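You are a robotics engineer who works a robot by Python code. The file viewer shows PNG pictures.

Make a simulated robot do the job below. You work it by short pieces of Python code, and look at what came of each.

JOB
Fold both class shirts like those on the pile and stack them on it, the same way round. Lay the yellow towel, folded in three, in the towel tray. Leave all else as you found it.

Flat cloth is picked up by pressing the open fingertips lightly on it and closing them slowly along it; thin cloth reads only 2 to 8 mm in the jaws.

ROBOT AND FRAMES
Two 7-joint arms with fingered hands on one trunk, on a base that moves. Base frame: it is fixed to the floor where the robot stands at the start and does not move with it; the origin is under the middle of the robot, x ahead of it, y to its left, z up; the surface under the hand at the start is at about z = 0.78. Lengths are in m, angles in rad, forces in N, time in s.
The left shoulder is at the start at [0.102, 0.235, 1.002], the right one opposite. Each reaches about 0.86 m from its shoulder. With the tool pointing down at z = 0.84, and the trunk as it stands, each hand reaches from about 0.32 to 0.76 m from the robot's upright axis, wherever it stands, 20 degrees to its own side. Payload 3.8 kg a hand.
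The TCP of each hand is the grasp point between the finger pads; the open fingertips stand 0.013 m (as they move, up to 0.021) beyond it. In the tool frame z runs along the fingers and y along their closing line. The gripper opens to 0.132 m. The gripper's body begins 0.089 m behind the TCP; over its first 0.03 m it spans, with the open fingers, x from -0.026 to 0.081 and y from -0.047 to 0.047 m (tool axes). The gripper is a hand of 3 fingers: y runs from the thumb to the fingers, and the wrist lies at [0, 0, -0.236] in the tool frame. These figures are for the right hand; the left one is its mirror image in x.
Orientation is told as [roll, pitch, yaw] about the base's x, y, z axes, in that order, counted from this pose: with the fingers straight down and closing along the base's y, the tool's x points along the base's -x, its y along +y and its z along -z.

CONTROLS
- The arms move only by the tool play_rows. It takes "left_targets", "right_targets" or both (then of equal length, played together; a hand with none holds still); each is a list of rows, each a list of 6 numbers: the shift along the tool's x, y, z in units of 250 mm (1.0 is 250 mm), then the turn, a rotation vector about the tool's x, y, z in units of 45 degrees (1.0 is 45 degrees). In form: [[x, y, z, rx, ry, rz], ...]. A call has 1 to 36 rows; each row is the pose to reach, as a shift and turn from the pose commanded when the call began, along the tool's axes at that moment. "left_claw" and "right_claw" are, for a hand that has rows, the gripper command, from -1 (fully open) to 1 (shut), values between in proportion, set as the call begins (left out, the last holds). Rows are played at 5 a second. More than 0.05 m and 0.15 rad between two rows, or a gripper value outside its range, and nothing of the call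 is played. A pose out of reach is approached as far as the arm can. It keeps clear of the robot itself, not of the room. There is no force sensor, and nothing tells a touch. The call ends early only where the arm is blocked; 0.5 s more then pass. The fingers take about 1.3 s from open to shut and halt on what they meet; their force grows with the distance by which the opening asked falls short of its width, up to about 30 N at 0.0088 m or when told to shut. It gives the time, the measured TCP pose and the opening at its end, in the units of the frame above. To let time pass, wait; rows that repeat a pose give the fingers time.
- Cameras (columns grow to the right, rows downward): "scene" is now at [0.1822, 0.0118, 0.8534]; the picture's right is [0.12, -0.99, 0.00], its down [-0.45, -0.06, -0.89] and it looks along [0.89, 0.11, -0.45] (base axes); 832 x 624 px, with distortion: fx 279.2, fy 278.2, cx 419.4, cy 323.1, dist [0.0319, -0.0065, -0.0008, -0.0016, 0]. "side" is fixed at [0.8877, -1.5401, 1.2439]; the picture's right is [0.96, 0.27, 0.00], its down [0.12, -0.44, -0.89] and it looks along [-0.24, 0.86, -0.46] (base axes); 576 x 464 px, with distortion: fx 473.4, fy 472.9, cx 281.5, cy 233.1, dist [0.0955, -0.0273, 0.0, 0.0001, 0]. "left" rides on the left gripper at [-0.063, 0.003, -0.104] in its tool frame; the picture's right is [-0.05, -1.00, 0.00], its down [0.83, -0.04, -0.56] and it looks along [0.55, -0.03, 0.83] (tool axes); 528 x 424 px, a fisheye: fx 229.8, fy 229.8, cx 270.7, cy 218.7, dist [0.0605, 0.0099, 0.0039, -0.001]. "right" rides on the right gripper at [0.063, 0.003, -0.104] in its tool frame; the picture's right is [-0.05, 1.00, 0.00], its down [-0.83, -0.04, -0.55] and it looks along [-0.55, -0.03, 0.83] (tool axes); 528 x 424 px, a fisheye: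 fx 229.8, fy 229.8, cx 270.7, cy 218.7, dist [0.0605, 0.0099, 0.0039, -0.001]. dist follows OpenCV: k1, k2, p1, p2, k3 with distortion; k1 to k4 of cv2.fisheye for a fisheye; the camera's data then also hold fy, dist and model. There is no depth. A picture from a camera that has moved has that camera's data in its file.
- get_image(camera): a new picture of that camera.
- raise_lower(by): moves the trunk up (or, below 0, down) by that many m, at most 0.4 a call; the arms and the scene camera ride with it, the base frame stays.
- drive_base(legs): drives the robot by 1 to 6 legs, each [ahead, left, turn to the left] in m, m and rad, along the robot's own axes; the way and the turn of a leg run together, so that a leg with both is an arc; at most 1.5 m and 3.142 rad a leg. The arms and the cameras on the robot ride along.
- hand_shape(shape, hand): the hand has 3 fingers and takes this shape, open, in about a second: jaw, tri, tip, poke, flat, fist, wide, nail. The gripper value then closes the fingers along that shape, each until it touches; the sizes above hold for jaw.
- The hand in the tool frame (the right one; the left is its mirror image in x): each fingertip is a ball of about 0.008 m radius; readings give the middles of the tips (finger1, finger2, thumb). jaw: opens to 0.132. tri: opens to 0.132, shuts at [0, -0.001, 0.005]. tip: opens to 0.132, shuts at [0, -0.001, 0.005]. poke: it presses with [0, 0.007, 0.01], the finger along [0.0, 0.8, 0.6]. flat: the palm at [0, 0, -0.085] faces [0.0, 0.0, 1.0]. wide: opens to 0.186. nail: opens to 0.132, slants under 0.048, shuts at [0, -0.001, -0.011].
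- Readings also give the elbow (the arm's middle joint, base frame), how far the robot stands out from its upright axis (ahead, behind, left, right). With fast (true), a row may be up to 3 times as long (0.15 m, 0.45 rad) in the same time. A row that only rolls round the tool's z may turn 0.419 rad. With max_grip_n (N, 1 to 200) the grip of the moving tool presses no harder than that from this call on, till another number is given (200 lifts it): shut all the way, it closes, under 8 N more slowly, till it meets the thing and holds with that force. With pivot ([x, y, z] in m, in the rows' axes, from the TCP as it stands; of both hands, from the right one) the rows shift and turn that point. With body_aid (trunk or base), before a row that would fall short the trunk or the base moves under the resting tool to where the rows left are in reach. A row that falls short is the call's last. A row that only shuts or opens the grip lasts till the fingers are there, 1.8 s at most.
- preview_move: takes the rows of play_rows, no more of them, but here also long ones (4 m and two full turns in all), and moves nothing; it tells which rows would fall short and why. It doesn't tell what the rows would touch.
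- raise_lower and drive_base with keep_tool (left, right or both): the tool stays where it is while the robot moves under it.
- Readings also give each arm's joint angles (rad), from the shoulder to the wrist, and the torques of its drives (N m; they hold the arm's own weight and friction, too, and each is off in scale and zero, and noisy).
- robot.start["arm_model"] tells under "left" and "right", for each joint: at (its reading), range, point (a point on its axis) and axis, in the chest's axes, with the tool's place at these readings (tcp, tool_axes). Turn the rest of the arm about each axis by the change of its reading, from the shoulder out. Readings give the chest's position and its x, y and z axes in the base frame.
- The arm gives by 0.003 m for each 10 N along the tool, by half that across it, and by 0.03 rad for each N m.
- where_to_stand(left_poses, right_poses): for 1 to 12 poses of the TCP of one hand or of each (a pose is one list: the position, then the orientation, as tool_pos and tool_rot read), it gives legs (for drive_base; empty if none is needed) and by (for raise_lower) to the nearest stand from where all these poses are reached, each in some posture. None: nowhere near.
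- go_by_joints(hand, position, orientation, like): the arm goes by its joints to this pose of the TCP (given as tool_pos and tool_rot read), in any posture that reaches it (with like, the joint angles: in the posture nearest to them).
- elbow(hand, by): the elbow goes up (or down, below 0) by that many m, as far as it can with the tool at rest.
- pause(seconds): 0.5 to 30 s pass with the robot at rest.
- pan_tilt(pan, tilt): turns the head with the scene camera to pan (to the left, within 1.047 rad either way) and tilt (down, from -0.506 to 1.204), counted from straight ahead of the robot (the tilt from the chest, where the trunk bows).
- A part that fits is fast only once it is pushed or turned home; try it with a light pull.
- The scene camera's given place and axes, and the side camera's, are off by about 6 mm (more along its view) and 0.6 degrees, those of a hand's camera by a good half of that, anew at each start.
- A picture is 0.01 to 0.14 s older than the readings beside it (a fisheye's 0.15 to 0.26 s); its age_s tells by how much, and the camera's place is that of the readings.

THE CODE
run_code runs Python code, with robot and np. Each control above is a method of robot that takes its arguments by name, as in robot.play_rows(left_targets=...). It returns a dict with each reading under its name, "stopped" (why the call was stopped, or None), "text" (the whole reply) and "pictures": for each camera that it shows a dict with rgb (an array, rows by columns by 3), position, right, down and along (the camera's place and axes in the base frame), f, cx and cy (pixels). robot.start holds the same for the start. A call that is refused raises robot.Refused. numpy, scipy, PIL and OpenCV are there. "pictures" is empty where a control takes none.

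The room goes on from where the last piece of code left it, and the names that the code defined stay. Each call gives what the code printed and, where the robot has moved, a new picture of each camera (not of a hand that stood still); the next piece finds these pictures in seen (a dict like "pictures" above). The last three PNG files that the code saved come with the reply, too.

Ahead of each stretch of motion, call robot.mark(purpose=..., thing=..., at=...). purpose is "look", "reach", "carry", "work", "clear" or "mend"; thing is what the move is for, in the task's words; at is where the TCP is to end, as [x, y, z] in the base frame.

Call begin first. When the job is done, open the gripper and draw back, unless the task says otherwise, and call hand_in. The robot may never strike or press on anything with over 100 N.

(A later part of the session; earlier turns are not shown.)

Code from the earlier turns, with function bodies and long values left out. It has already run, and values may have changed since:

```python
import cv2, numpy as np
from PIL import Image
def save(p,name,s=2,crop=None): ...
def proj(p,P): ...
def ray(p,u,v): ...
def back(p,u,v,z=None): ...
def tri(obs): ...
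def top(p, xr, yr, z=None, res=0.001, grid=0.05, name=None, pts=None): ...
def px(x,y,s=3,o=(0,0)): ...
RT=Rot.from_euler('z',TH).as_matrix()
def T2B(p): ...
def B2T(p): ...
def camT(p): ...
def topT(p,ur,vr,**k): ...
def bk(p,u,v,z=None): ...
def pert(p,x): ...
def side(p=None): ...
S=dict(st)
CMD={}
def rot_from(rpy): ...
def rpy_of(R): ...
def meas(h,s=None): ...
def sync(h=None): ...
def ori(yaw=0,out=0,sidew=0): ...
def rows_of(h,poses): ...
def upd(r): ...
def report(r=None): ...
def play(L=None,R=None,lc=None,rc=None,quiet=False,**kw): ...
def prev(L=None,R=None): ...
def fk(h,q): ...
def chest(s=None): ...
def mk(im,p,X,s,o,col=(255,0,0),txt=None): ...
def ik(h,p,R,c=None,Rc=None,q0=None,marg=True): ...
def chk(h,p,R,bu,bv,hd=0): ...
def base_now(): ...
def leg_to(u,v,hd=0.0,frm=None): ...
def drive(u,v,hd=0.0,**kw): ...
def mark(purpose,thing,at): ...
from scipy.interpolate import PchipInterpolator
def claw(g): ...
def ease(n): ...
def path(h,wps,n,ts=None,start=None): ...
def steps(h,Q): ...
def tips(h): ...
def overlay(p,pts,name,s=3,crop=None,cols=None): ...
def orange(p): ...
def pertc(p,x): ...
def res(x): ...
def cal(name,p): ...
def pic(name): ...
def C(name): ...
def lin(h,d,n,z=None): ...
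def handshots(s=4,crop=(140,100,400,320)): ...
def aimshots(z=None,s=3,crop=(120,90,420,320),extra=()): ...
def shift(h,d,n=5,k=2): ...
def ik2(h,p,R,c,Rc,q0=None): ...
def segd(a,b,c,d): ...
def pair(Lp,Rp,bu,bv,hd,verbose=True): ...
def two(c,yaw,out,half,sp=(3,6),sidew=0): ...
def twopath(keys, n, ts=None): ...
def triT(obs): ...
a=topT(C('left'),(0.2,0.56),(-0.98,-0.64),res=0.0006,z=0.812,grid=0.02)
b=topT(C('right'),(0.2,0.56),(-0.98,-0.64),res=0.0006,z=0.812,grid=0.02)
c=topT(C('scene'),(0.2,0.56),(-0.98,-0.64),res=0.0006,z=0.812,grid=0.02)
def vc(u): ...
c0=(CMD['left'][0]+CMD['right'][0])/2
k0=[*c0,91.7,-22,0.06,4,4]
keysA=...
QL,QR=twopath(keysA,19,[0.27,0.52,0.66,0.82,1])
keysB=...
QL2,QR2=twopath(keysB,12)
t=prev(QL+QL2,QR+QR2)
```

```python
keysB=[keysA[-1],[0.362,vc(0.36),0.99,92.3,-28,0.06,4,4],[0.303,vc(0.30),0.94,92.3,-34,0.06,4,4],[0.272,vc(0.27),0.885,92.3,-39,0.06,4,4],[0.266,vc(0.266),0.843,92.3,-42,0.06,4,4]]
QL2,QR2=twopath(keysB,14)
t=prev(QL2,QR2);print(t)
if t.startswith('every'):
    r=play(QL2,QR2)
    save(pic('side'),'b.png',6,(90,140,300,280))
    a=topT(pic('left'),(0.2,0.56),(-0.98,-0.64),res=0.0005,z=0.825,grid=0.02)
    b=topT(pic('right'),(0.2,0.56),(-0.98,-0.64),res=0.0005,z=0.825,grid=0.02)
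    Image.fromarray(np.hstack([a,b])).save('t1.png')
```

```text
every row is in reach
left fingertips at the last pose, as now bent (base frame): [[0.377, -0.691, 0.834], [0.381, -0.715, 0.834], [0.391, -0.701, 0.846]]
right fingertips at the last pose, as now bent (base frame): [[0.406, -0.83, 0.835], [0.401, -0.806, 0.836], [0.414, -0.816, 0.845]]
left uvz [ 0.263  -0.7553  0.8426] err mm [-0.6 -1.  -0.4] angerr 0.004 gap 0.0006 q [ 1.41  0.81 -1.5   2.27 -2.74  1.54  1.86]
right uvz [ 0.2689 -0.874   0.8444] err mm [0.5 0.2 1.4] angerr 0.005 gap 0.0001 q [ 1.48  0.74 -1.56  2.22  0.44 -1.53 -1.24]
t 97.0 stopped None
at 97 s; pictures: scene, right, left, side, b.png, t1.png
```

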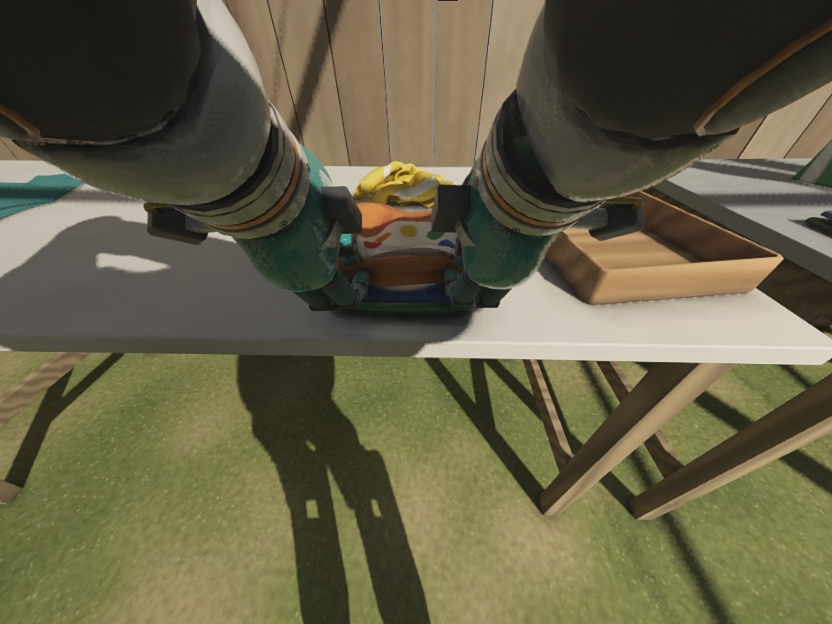

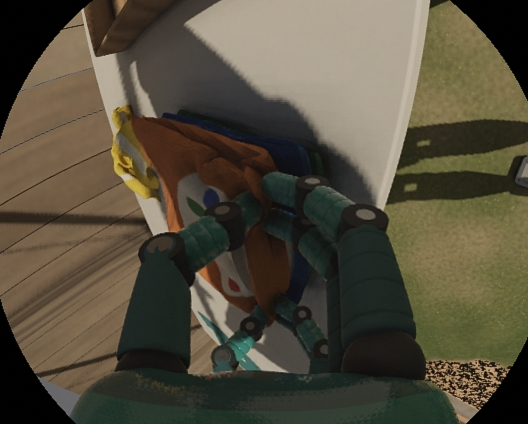

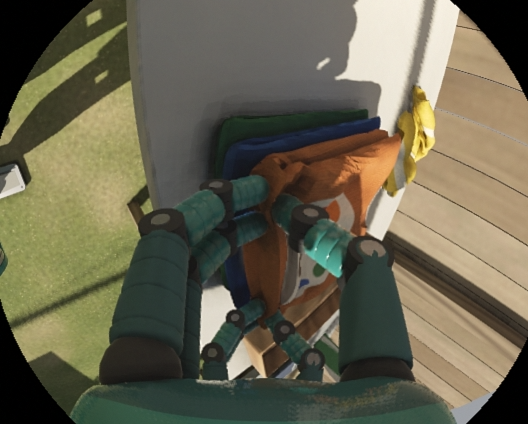

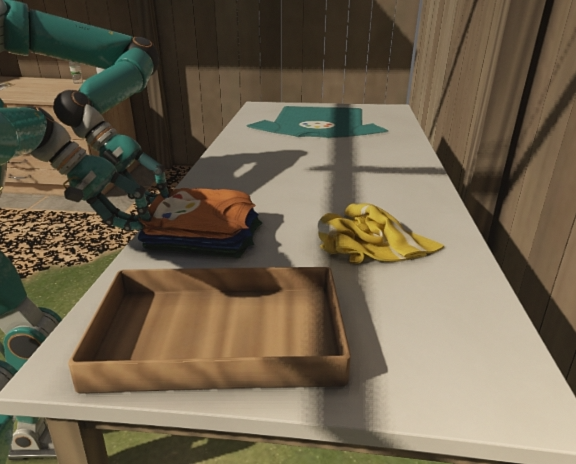

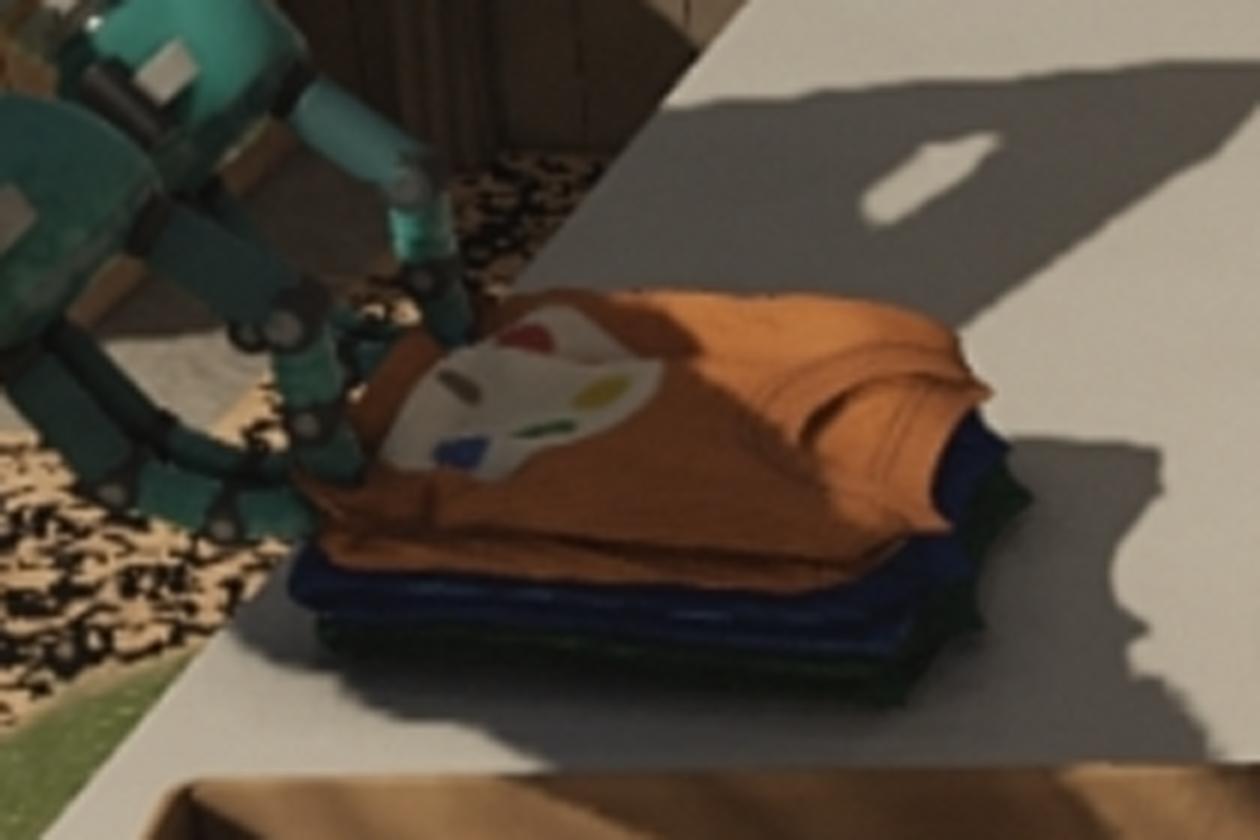

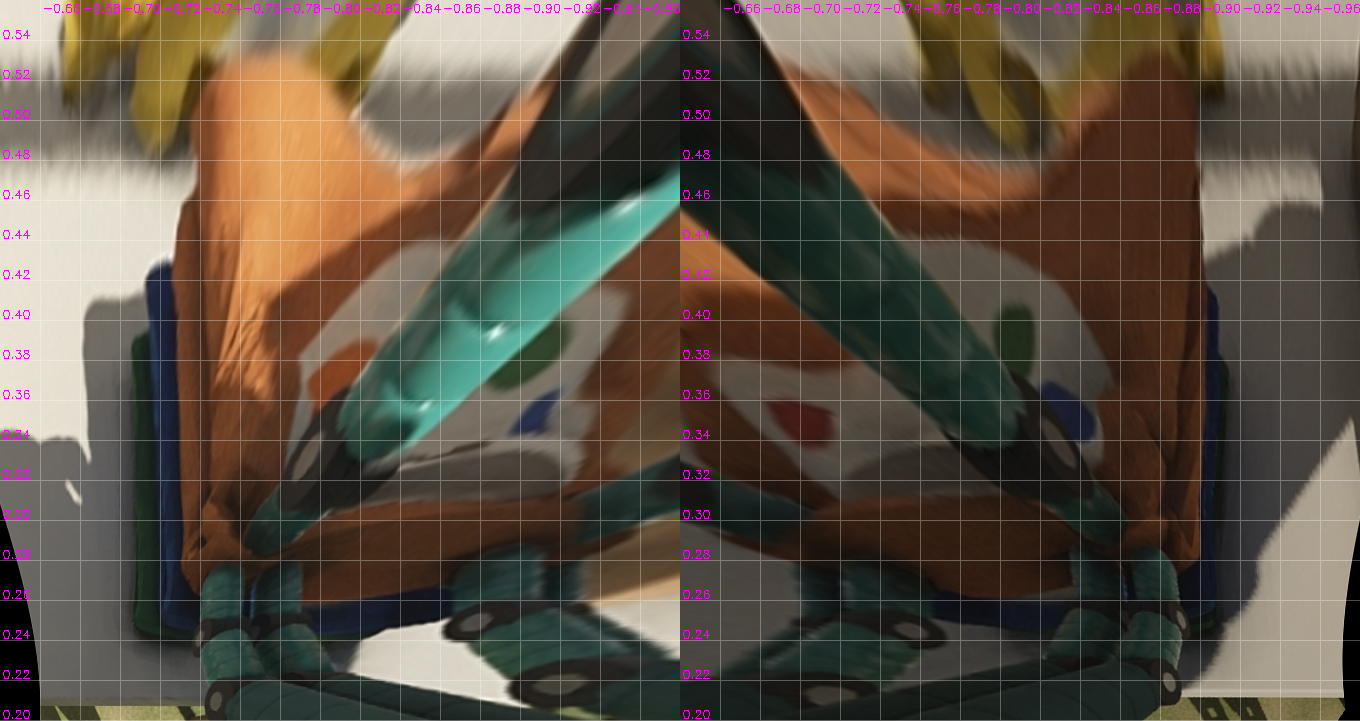

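```python
keysC=[keysB[-1],[0.262,vc(0.26),0.846,92.3,-42,0.06,4,4],[0.243,vc(0.26),0.853,92.3,-35,0.062,4,4],[0.235,vc(0.26),0.885,92.3,-25,0.07,4,4],[0.27,vc(0.26),0.96,92.3,-12,0.11,3,3]]
QL,QR=twopath(keysC,13,[0.18,0.42,0.65,1])
t=prev(QL,QR);print(t)
if t.startswith('every'):
    mark('clear','orange class shirt',QL[-1][0])
    r=play(QL,QR,claw(0.032),claw(0.032))
    save(pic('side'),'b.png',6,(90,140,300,280))
    a=topT(pic('left'),(0.2,0.56),(-0.98,-0.64),res=0.0005,z=0.83,grid=0.02)
    b=topT(pic('right'),(0.2,0.56),(-0.98,-0.64),res=0.0005,z=0.83,grid=0.02)
    Image.fromarray(np.hstack([a,b])).save('t1.png')
    save(pic('scene'),'a.png',6,(310,170,510,330))
```

```text
every row is in reach
left fingertips at the last pose, as now bent (base frame): [[0.366, -0.643, 0.953], [0.372, -0.666, 0.954], [0.385, -0.651, 0.958]]
right fingertips at the last pose, as now bent (base frame): [[0.416, -0.879, 0.954], [0.412, -0.856, 0.955], [0.428, -0.865, 0.958]]
left uvz [ 0.2659 -0.7044  0.9599] err mm [ 0.3  0.2 -0.1] angerr 0.006 gap 0.0318 q [ 1.65  1.06 -1.17  2.08 -1.7   1.5   1.4 ]
right uvz [ 0.2745 -0.9217  0.9594] err mm [ 0.1  2.7 -0.6] angerr 0.003 gap 0.0317 q [ 1.7   0.99 -1.21  2.04  1.44 -1.49 -1.72]
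t 101.4 stopped None
at 101 s; pictures: scene, right, left, side, b.png, t1.png, a.png
```

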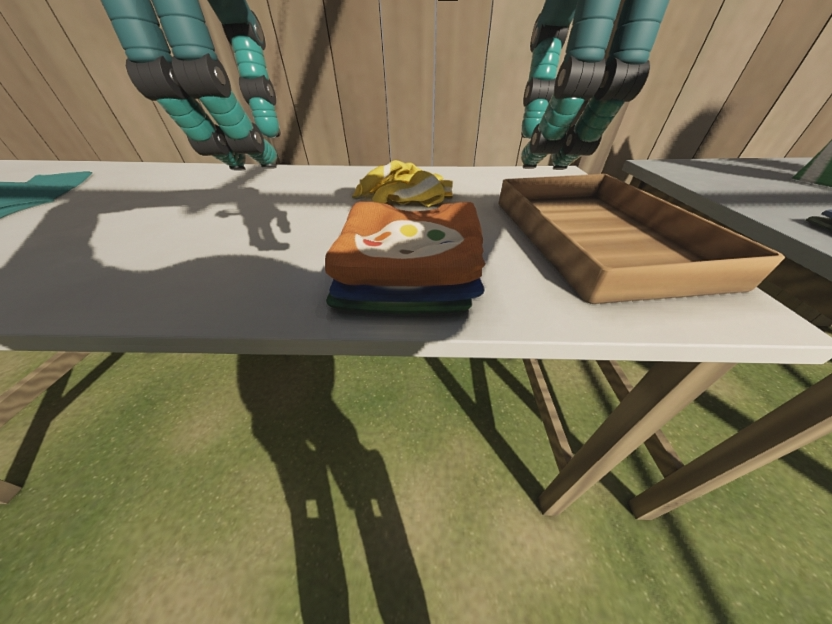

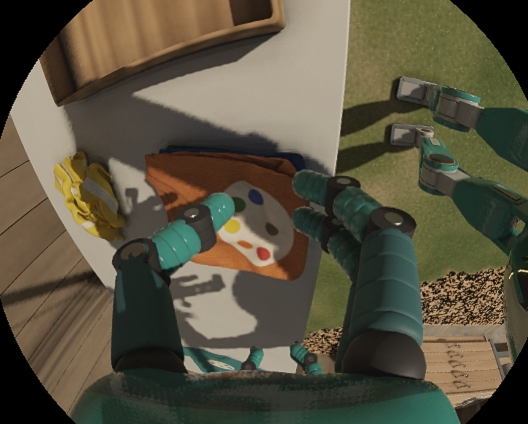

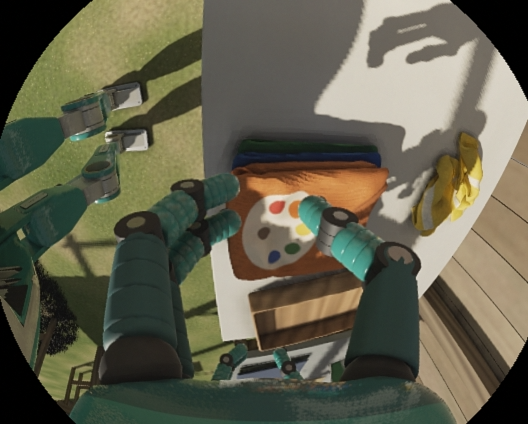

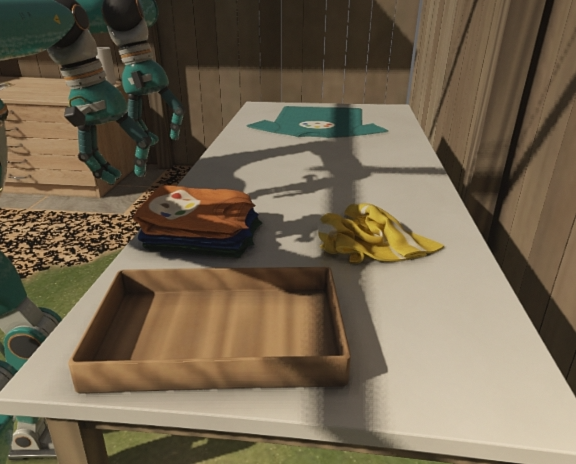

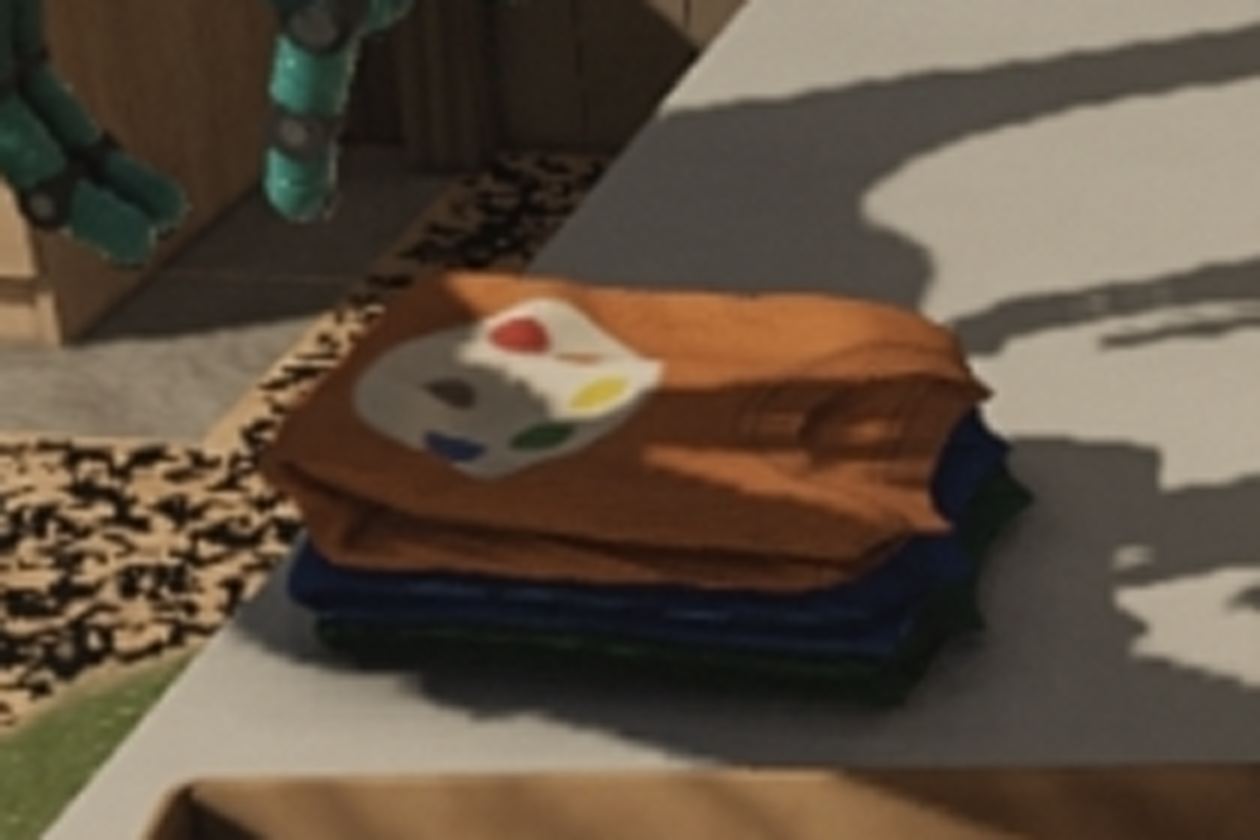

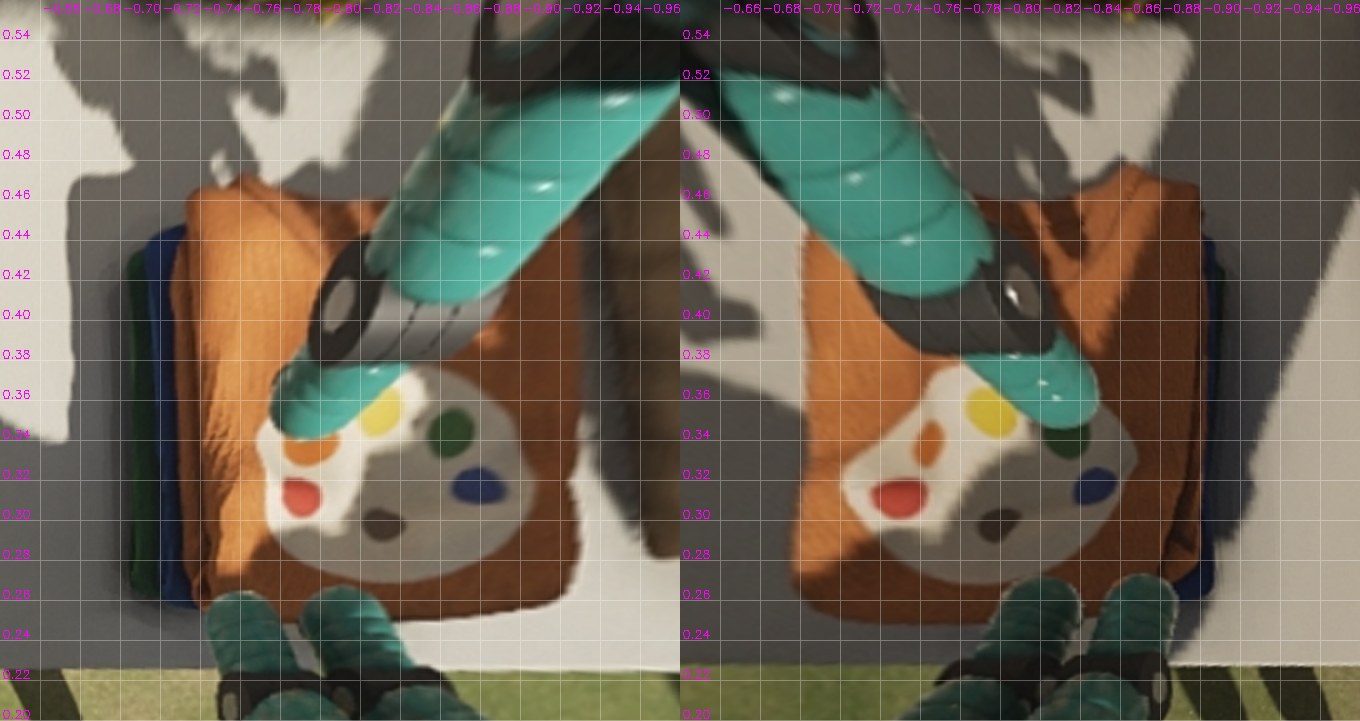

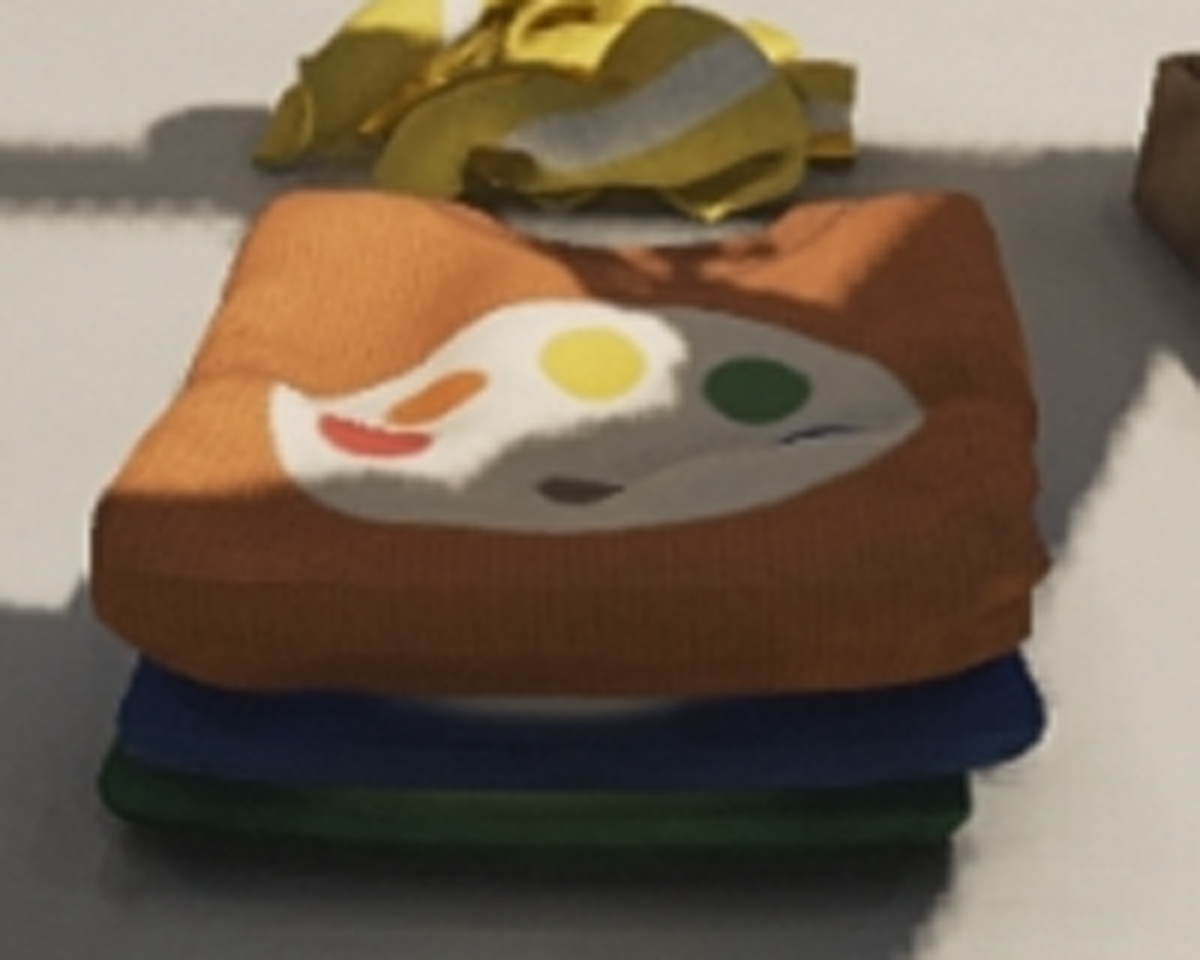

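```python
sc=C('scene')
print('right leg foot',bk(sc,549,517,0.0).round(3),'top',[bk(sc,*q,0.70).round(3) for q in((655,366),(728,366))])
print('left leg',[ (bk(sc,*q,z).round(3)) for q,z in(((12,500),0.0),)])
for q in((55,354),(88,354),(0,400),(0,425)):
    r_=RT.T@ray(sc,*q);o=B2T(sc['position']);print(q,(o+r_*(0.28-o[0])/r_[0]).round(3))
for q in((655,366),(728,366),(541,505),(560,510)):
    r_=RT.T@ray(sc,*q);o=B2T(sc['position']);print(q,(o+r_*(0.28-o[0])/r_[0]).round(3))
rr=C('right');print('feet',[bk(rr,*q,0.03).round(3) for q in((400,80),(400,100),(393,125),(393,145))],base_now())
for b in((0.125,0.19,8),(0.12,0.19,10)):
    print(b)
    pair(([0.712,0.372,0.7935],ori(90)),([0.79,0.056,0.7935],ori(90)),*b)
    pair(([0.85,0.372,1.21],ori(90,55)),([0.85,0.056,1.29],ori(90,55)),*b)
    pair(([0.45,0.372,0.835],ori(90,5)),([0.42,0.056,0.905],ori(90,5)),*b)
    pair(([0.52,0.372,0.805],ori(90,-15)),([0.59,0.056,0.81],ori(90,-15)),*b)
```

```text
right leg foot [ 0.254 -1.21   0.   ] top [array([ 0.26, -1.14,  0.7 ]), array([ 0.263, -1.233,  0.7  ])]
left leg [array([0.266, 0.42 , 0.   ])]
(55, 354) [ 0.28  -0.293  0.679]
(88, 354) [ 0.28  -0.341  0.68 ]
(0, 400) [ 0.28  -0.081  0.55 ]
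(0, 425) [0.28  0.013 0.456]
(655, 366) [ 0.28  -1.164  0.676]
(728, 366) [ 0.28  -1.261  0.679]
(541, 505) [ 0.28  -1.19   0.016]
(560, 510) [ 0.28  -1.26  -0.026]
feet [array([-0.075, -0.974,  0.03 ]), array([-0.089, -0.892,  0.03 ]), array([-0.079, -0.78 ,  0.03 ]), array([-0.099, -0.689,  0.03 ])] (np.float64(-0.18129673864705187), np.float64(-0.8394741107121427), np.float64(0.03155704419052452))
(0.125, 0.19, 8)
   ep 0.000 0.000 marg L j6 0.70 R j7 0.41 arms 0.326 head 0.263
   ep 0.000 0.000 marg L j5 0.76 R j6 0.67 arms 0.323 head 0.282
   ep 0.000 0.033 marg L j4 0.20 R j4 0.01 arms 0.304 head 0.209
   ep 0.000 0.000 marg L j6 0.50 R j6 0.55 arms 0.323 head 0.281
(0.12, 0.19, 10)
   ep 0.000 0.000 marg L j6 0.70 R j7 0.42 arms 0.326 head 0.254
   ep 0.000 0.000 marg L j5 0.77 R j6 0.65 arms 0.323 head 0.281
   ep 0.000 0.037 marg L j4 0.24 R j4 0.01 arms 0.303 head 0.217
   ep 0.000 0.000 marg L j6 0.48 R j6 0.56 arms 0.323 head 0.280
at 101 s; pictures: none, as the robot has not moved
```

```python
b=(0.122,0.19,8)
pair(([0.475,0.372,0.836],ori(90,5)),([0.465,0.056,0.91],ori(90,3)),*b)
mark('reach','teal class shirt',[0.57,0.25,0.96])
drive(0.118,0.19,np.radians(8))
P6=dict(seen)
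topT(C('scene'),(0.3,0.95),(-0.15,0.55),res=0.0006,name='t1.png');
```

```text
ep 0.000 0.000 marg L j4 0.29 R j4 0.05 arms 0.316 head 0.236
base [0.1164 0.1764 0.1066] stopped stopped in leg 1: the robot was blocked (the scanner: something stands in the base's way); the commanded pose is now the measured one
at 115 s; pictures: scene, right, left, side, t1.png
```

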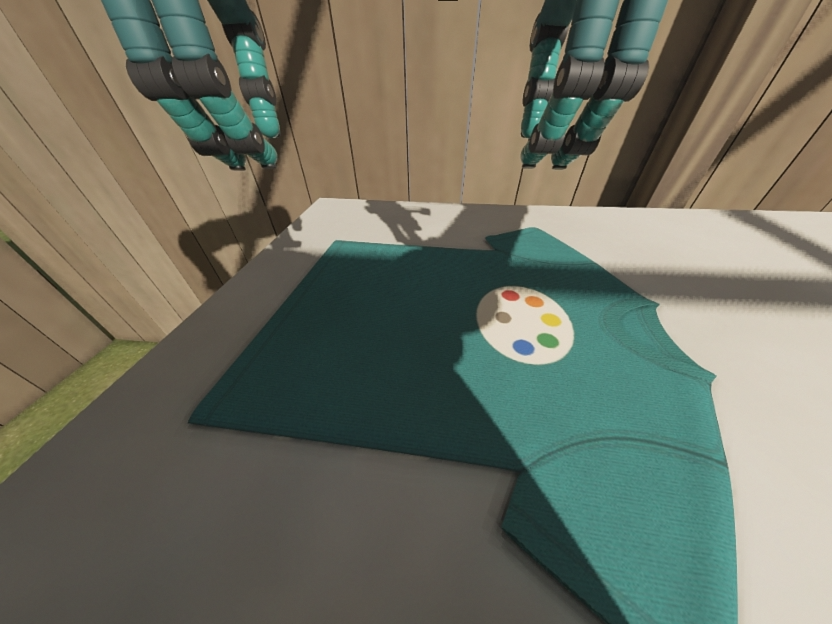

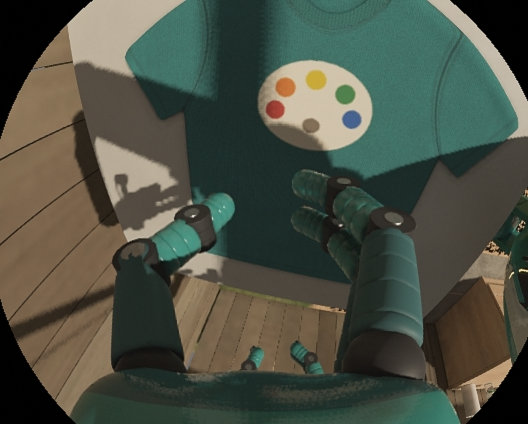

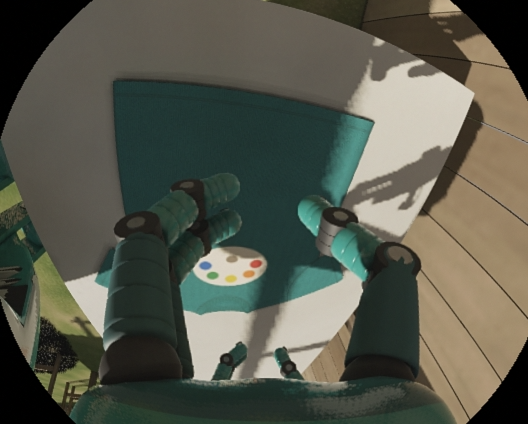

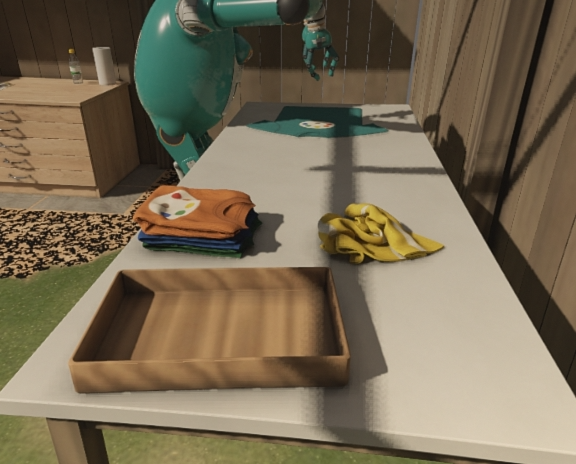

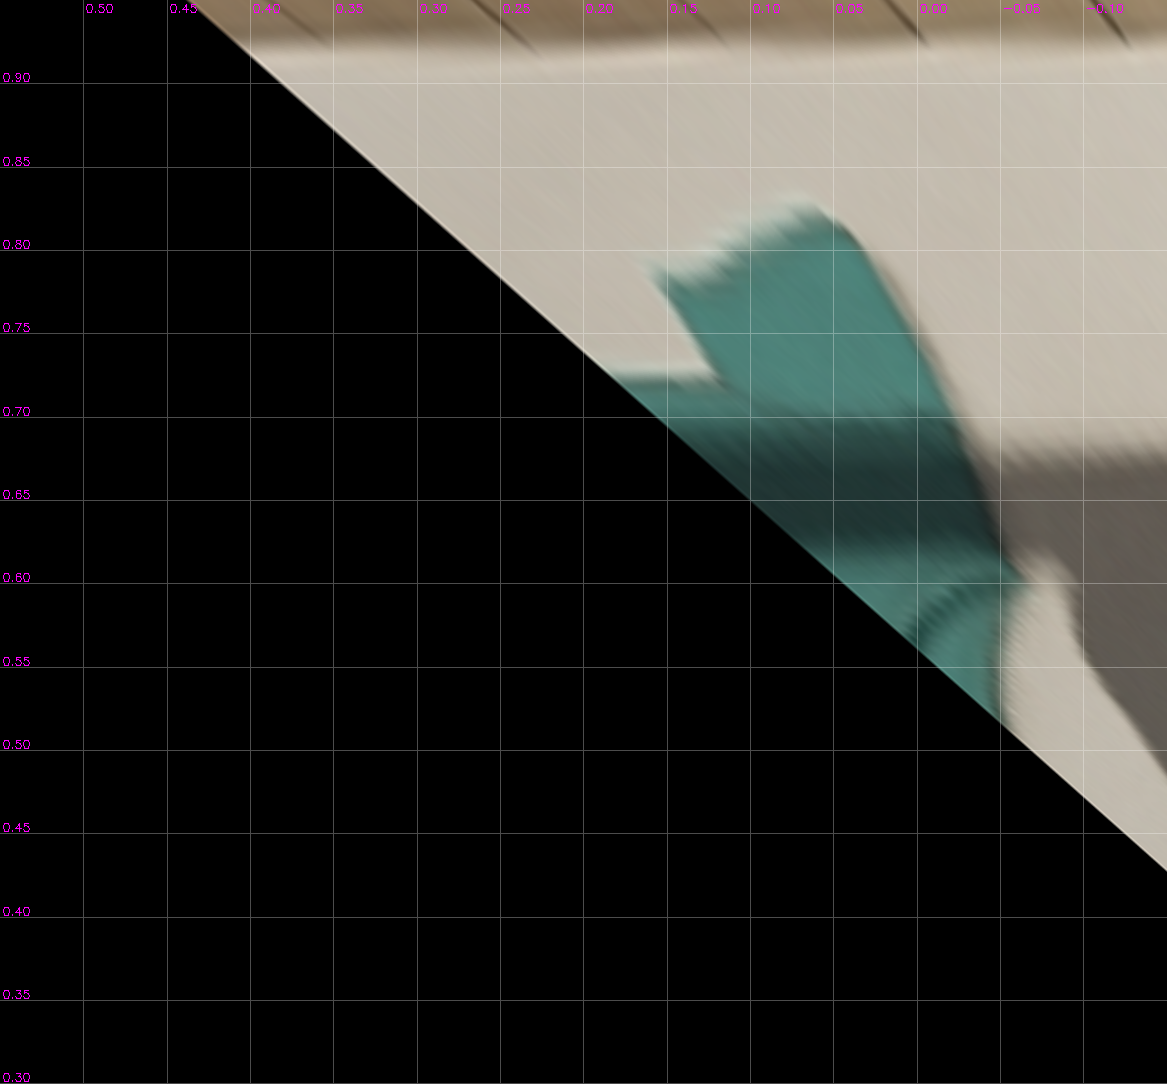

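```python
P6=dict(seen)
sc=C('scene');rr=C('right');ll=C('left')
print('scene',{n:bk(sc,*q)[:2].round(3) for n,q in dict(hem_n=(189,421),hem_f=(334,240),ftip=(533,228),nn=(717,377),nf=(659,304)).items()})
print('left',{n:bk(ll,*q)[:2].round(3) for n,q in dict(hem_n=(114,80),hem_f=(375,122)).items()})
print('right',{n:bk(rr,*q)[:2].round(3) for n,q in dict(ftip=(125,56),flow=(163,120),ntip=(519,130),nlow=(448,177),hem_f=(204,255)).items()})
QL=path('left',[([0.68,0.36,0.89],ori(90)),([0.712,0.372,0.82],ori(90))],12)
QR=path('right',[([0.74,0.075,0.89],ori(90)),([0.787,0.052,0.82],ori(90))],12)
print(steps('left',QL),steps('right',QR));print(prev(QL+[(np.array([0.712,0.372,0.7935]),ori(90))],QR+[(np.array([0.789,0.052,0.7935]),ori(90))]))
```

```text
scene {'hem_n': array([0.405, 0.397]), 'hem_f': array([0.734, 0.39 ]), 'ftip': array([0.817, 0.05 ]), 'nn': array([ 0.499, -0.057]), 'nf': array([ 0.608, -0.06 ])}
left {'hem_n': array([0.403, 0.398]), 'hem_f': array([0.738, 0.386])}
right {'ftip': array([0.82 , 0.045]), 'flow': array([0.766, 0.138]), 'ntip': array([0.293, 0.066]), 'nlow': array([0.368, 0.156]), 'hem_f': array([0.729, 0.401])}
(np.float64(0.024), 0.042) (np.float64(0.0291), 0.041)
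every row is in reach
left fingertips at the last pose, as now bent (base frame): [[0.617, 0.49, 0.786], [0.621, 0.466, 0.787], [0.667, 0.486, 0.788]]
right fingertips at the last pose, as now bent (base frame): [[0.748, 0.164, 0.789], [0.744, 0.188, 0.789], [0.795, 0.184, 0.79]]
at 115 s; pictures: scene, side
```

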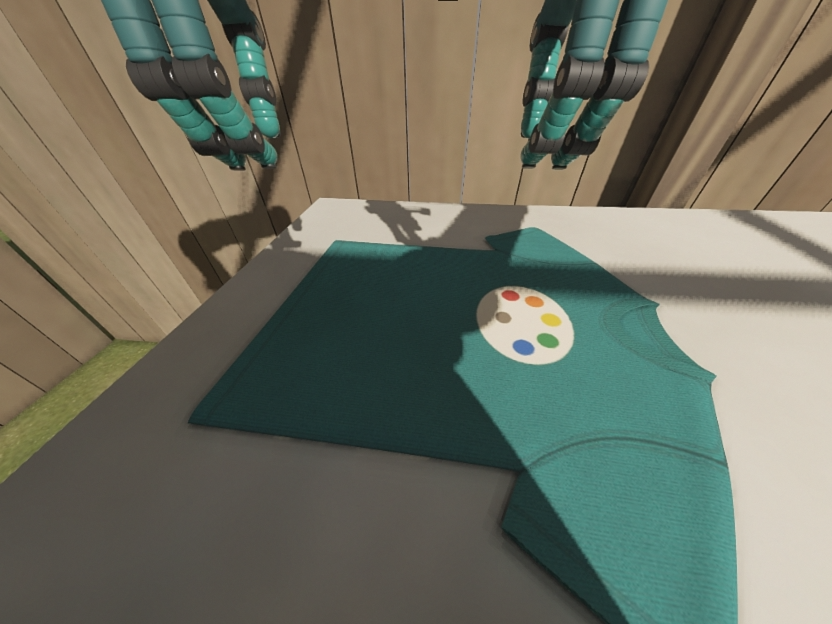

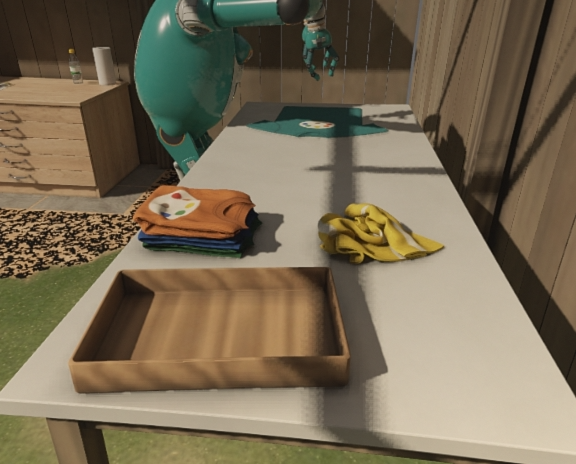

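```python
QL=path('left',[([0.675,0.355,0.885],ori(90)),([0.707,0.366,0.82],ori(90))],11)
QR=path('right',[([0.735,0.065,0.885],ori(90)),([0.778,0.042,0.82],ori(90))],11)
mark('reach','teal class shirt',QL[-1][0])
r=play(QL,QR,claw(0.036),claw(0.036));aimshots()
```

```text
left uvz [0.7098 0.3635 0.8195] err mm [ 2.8 -2.5 -0.5] angerr 0.003 gap 0.0356 q [ 1.58  0.57 -1.29  0.94 -1.67  1.41  0.59]
right uvz [0.7776 0.0425 0.8201] err mm [-0.4  0.5  0.1] angerr 0.009 gap 0.0355 q [ 1.57  0.61 -1.26  0.72  1.5  -1.42 -2.6 ]
t 117.2 stopped None
at 117 s; pictures: scene, right, left, side, hands.png
```

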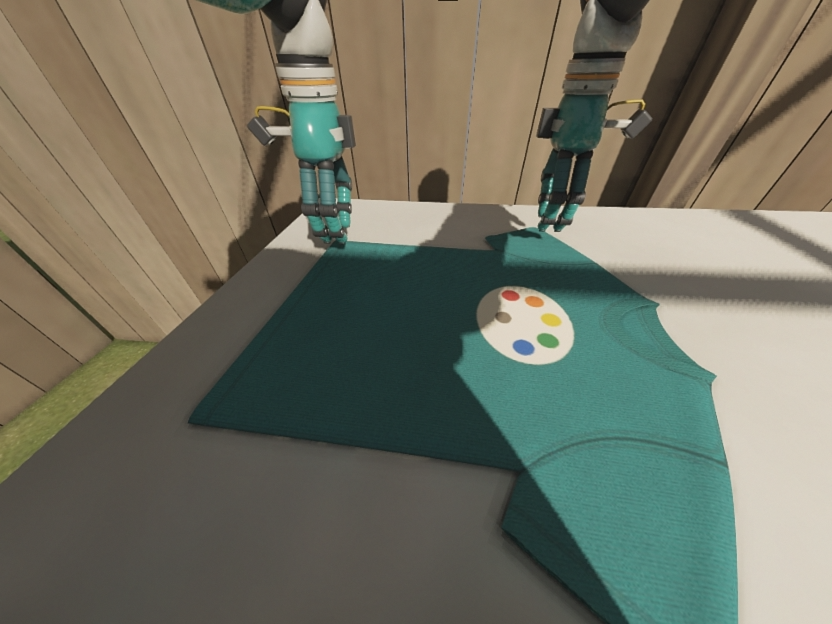

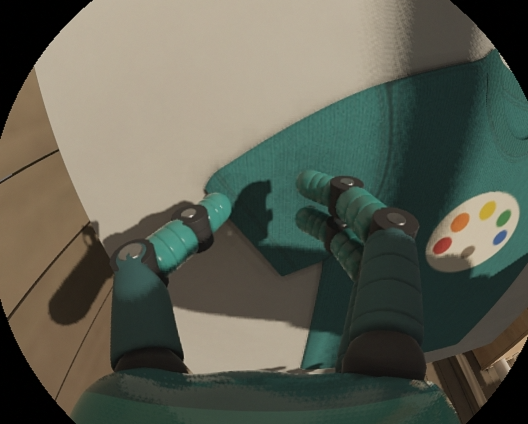

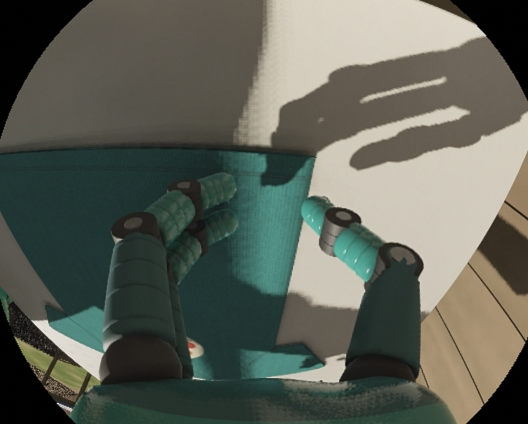

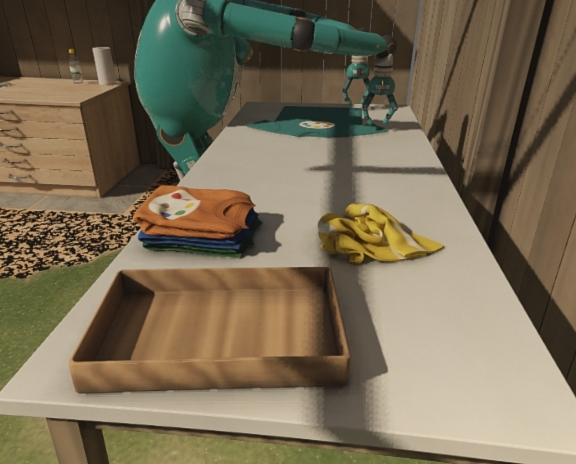

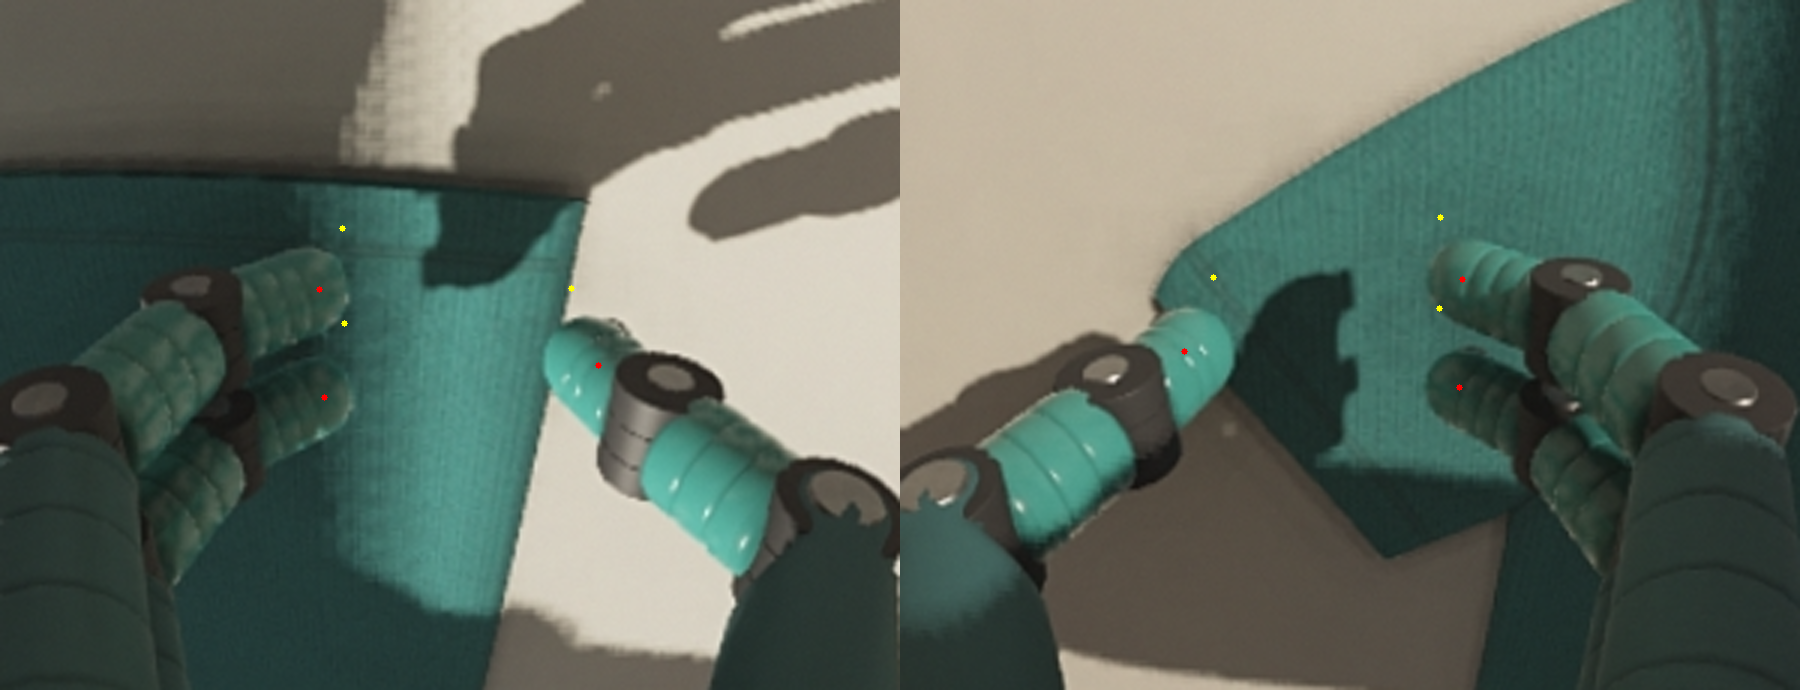

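```python
mark('reach','teal class shirt',[0.705,0.366,0.7935])
r=play(path('left',[([0.705,0.366,0.7935],ori(90))],4),path('right',[([0.78,0.042,0.7935],ori(90))],4))
mark('work','teal class shirt',[0.692,0.366,0.7935])
r=play(shift('left',[-0.014,0,0],5,3),shift('right',[-0.014,0,0],5,3),1,1,max_grip_n=6)
print(S['left_fingertips'],S['right_fingertips']);handshots(3)
```

```text
left uvz [0.7046 0.3645 0.7948] err mm [-0.4 -1.5  1.3] angerr 0.004 gap 0.0363 q [ 1.55  0.55 -1.3   0.92 -1.68  1.37  0.59]
right uvz [0.779  0.0433 0.7959] err mm [-1.   1.3  2.4] angerr 0.002 gap 0.0362 q [ 1.54  0.55 -1.25  0.62  1.48 -1.38 -2.65]
t 118.4 stopped None
left uvz [0.6909 0.3663 0.7954] err mm [-0.1  0.3  1.9] angerr 0.004 gap 0.0054 q [ 1.54  0.6  -1.31  1.04 -1.69  1.37  0.65]
right uvz [0.7643 0.0442 0.7952] err mm [-1.7  2.2  1.7] angerr 0.001 gap 0.0071 q [ 1.54  0.63 -1.31  0.8   1.52 -1.35 -2.54]
t 120.0 stopped None
[[-0.0116, 0.0094, 0.0051], [0.0118, 0.0102, 0.005], [0.0006, -0.0131, 0.0042]] [[0.0121, 0.0109, 0.0051], [-0.0113, 0.0106, 0.0046], [-0.0005, -0.0113, 0.0043]]
at 120 s; pictures: scene, right, left, side, hands.png
```

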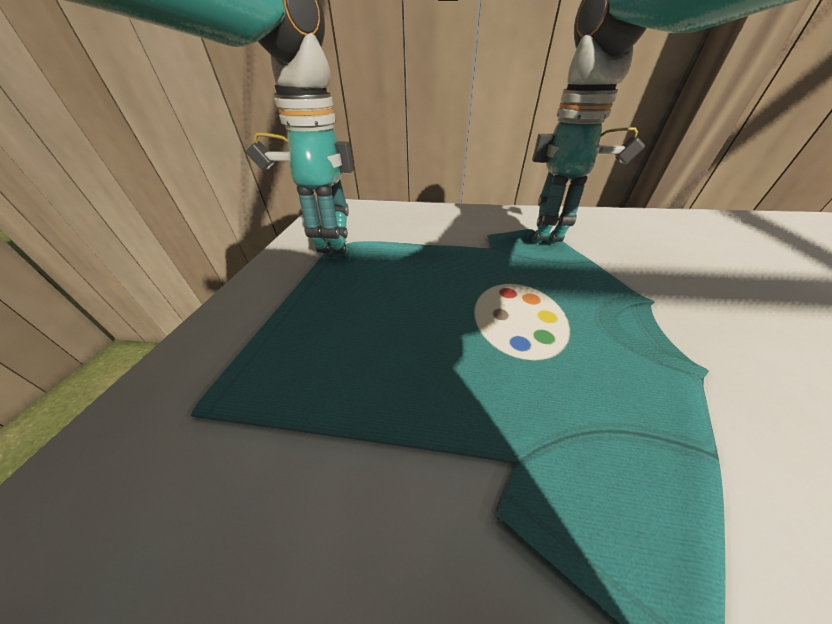

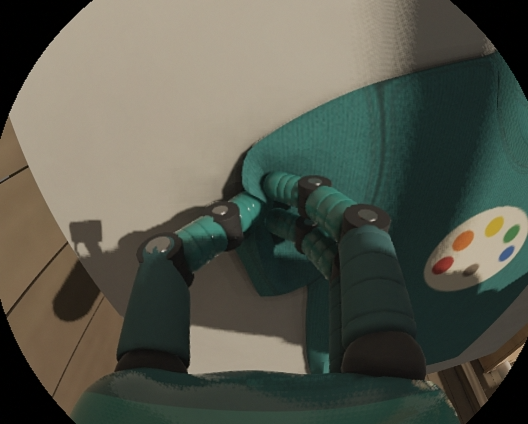

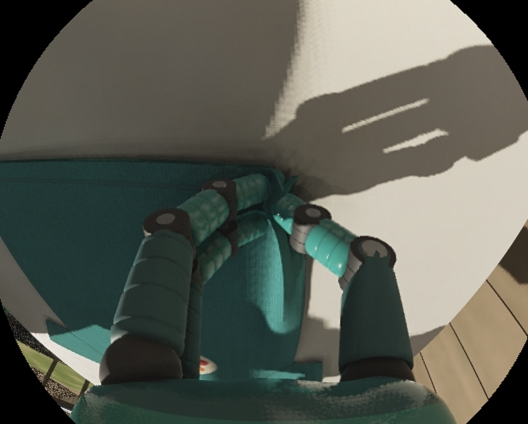

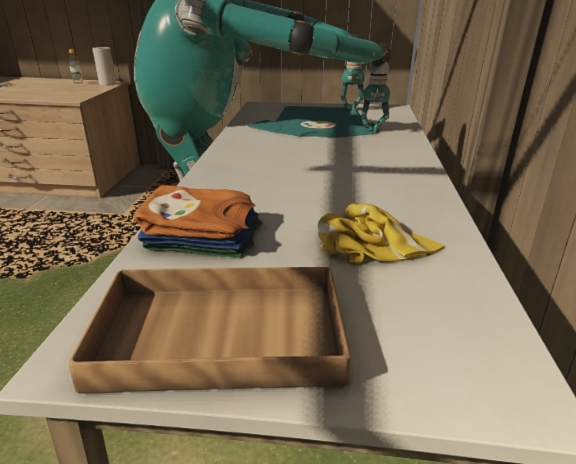

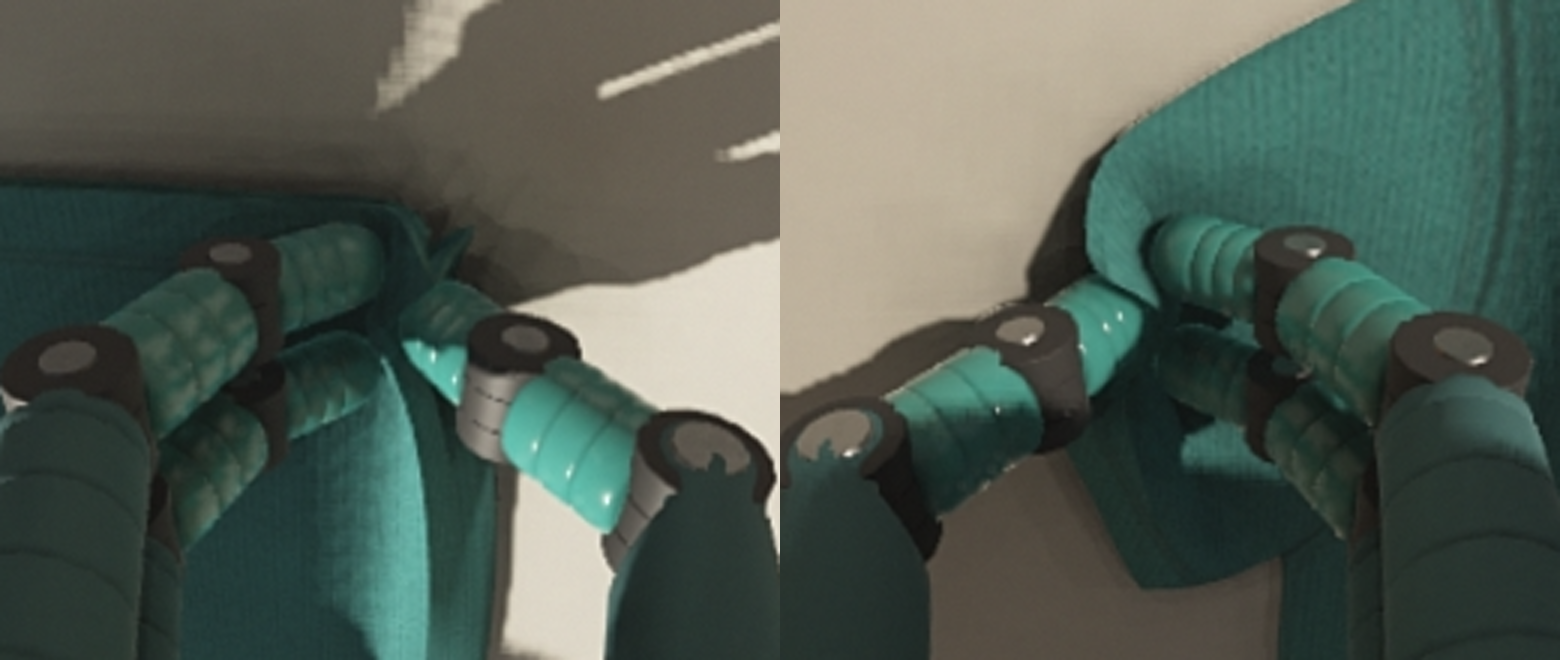

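```python
def flipkeys(keys,n,ts=None,dv=0.322,dw=0.087):
    # keys: [u,v,z of the sleeve (right) hand, angle of the offset to the hem hand, tilt]
    K=np.array(keys,float)
    if ts is None:
        d=np.linalg.norm(np.diff(K[:,:3],axis=0),axis=1)+1e-4;ts=np.cumsum(d)/d.sum()
    ts=np.r_[0,ts];ts[-1]=1
    V=PchipInterpolator(ts,K)(np.clip(ease(n),0,1));L=[];R=[]
    for u,v,z,a,t in V:
        a=np.radians(a);R.append((np.array([u,v,z]),ori(90,t)));L.append((np.array([u-dw*np.cos(a),v+dv,z-dw*np.sin(a)]),ori(90,t)))
    return L,R
for v in (0.04,0.0,-0.03):
  for u,z,t in((0.47,0.91,0),(0.47,0.91,-8)):
    print(v,u,z,t,prev([(np.array([0.475,v+0.322,0.835]),ori(90,t))],[(np.array([u,v,z]),ori(90,t))]).split('\n')[0][:160])
  print(prev([(np.array([0.86,v+0.322,1.203]),ori(90,55))],[(np.array([0.86,v,1.29]),ori(90,55))]).split('\n')[0][:200])
```

```text
0.04 0.47 0.91 0 every row is in reach
0.04 0.47 0.91 -8 every row is in reach
every row is in reach
0.0 0.47 0.91 0 every row is in reach
0.0 0.47 0.91 -8 every row is in reach
every row is in reach
-0.03 0.47 0.91 0 every row is in reach
-0.03 0.47 0.91 -8 every row is in reach
every row is in reach
at 120 s; pictures: scene, side
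```

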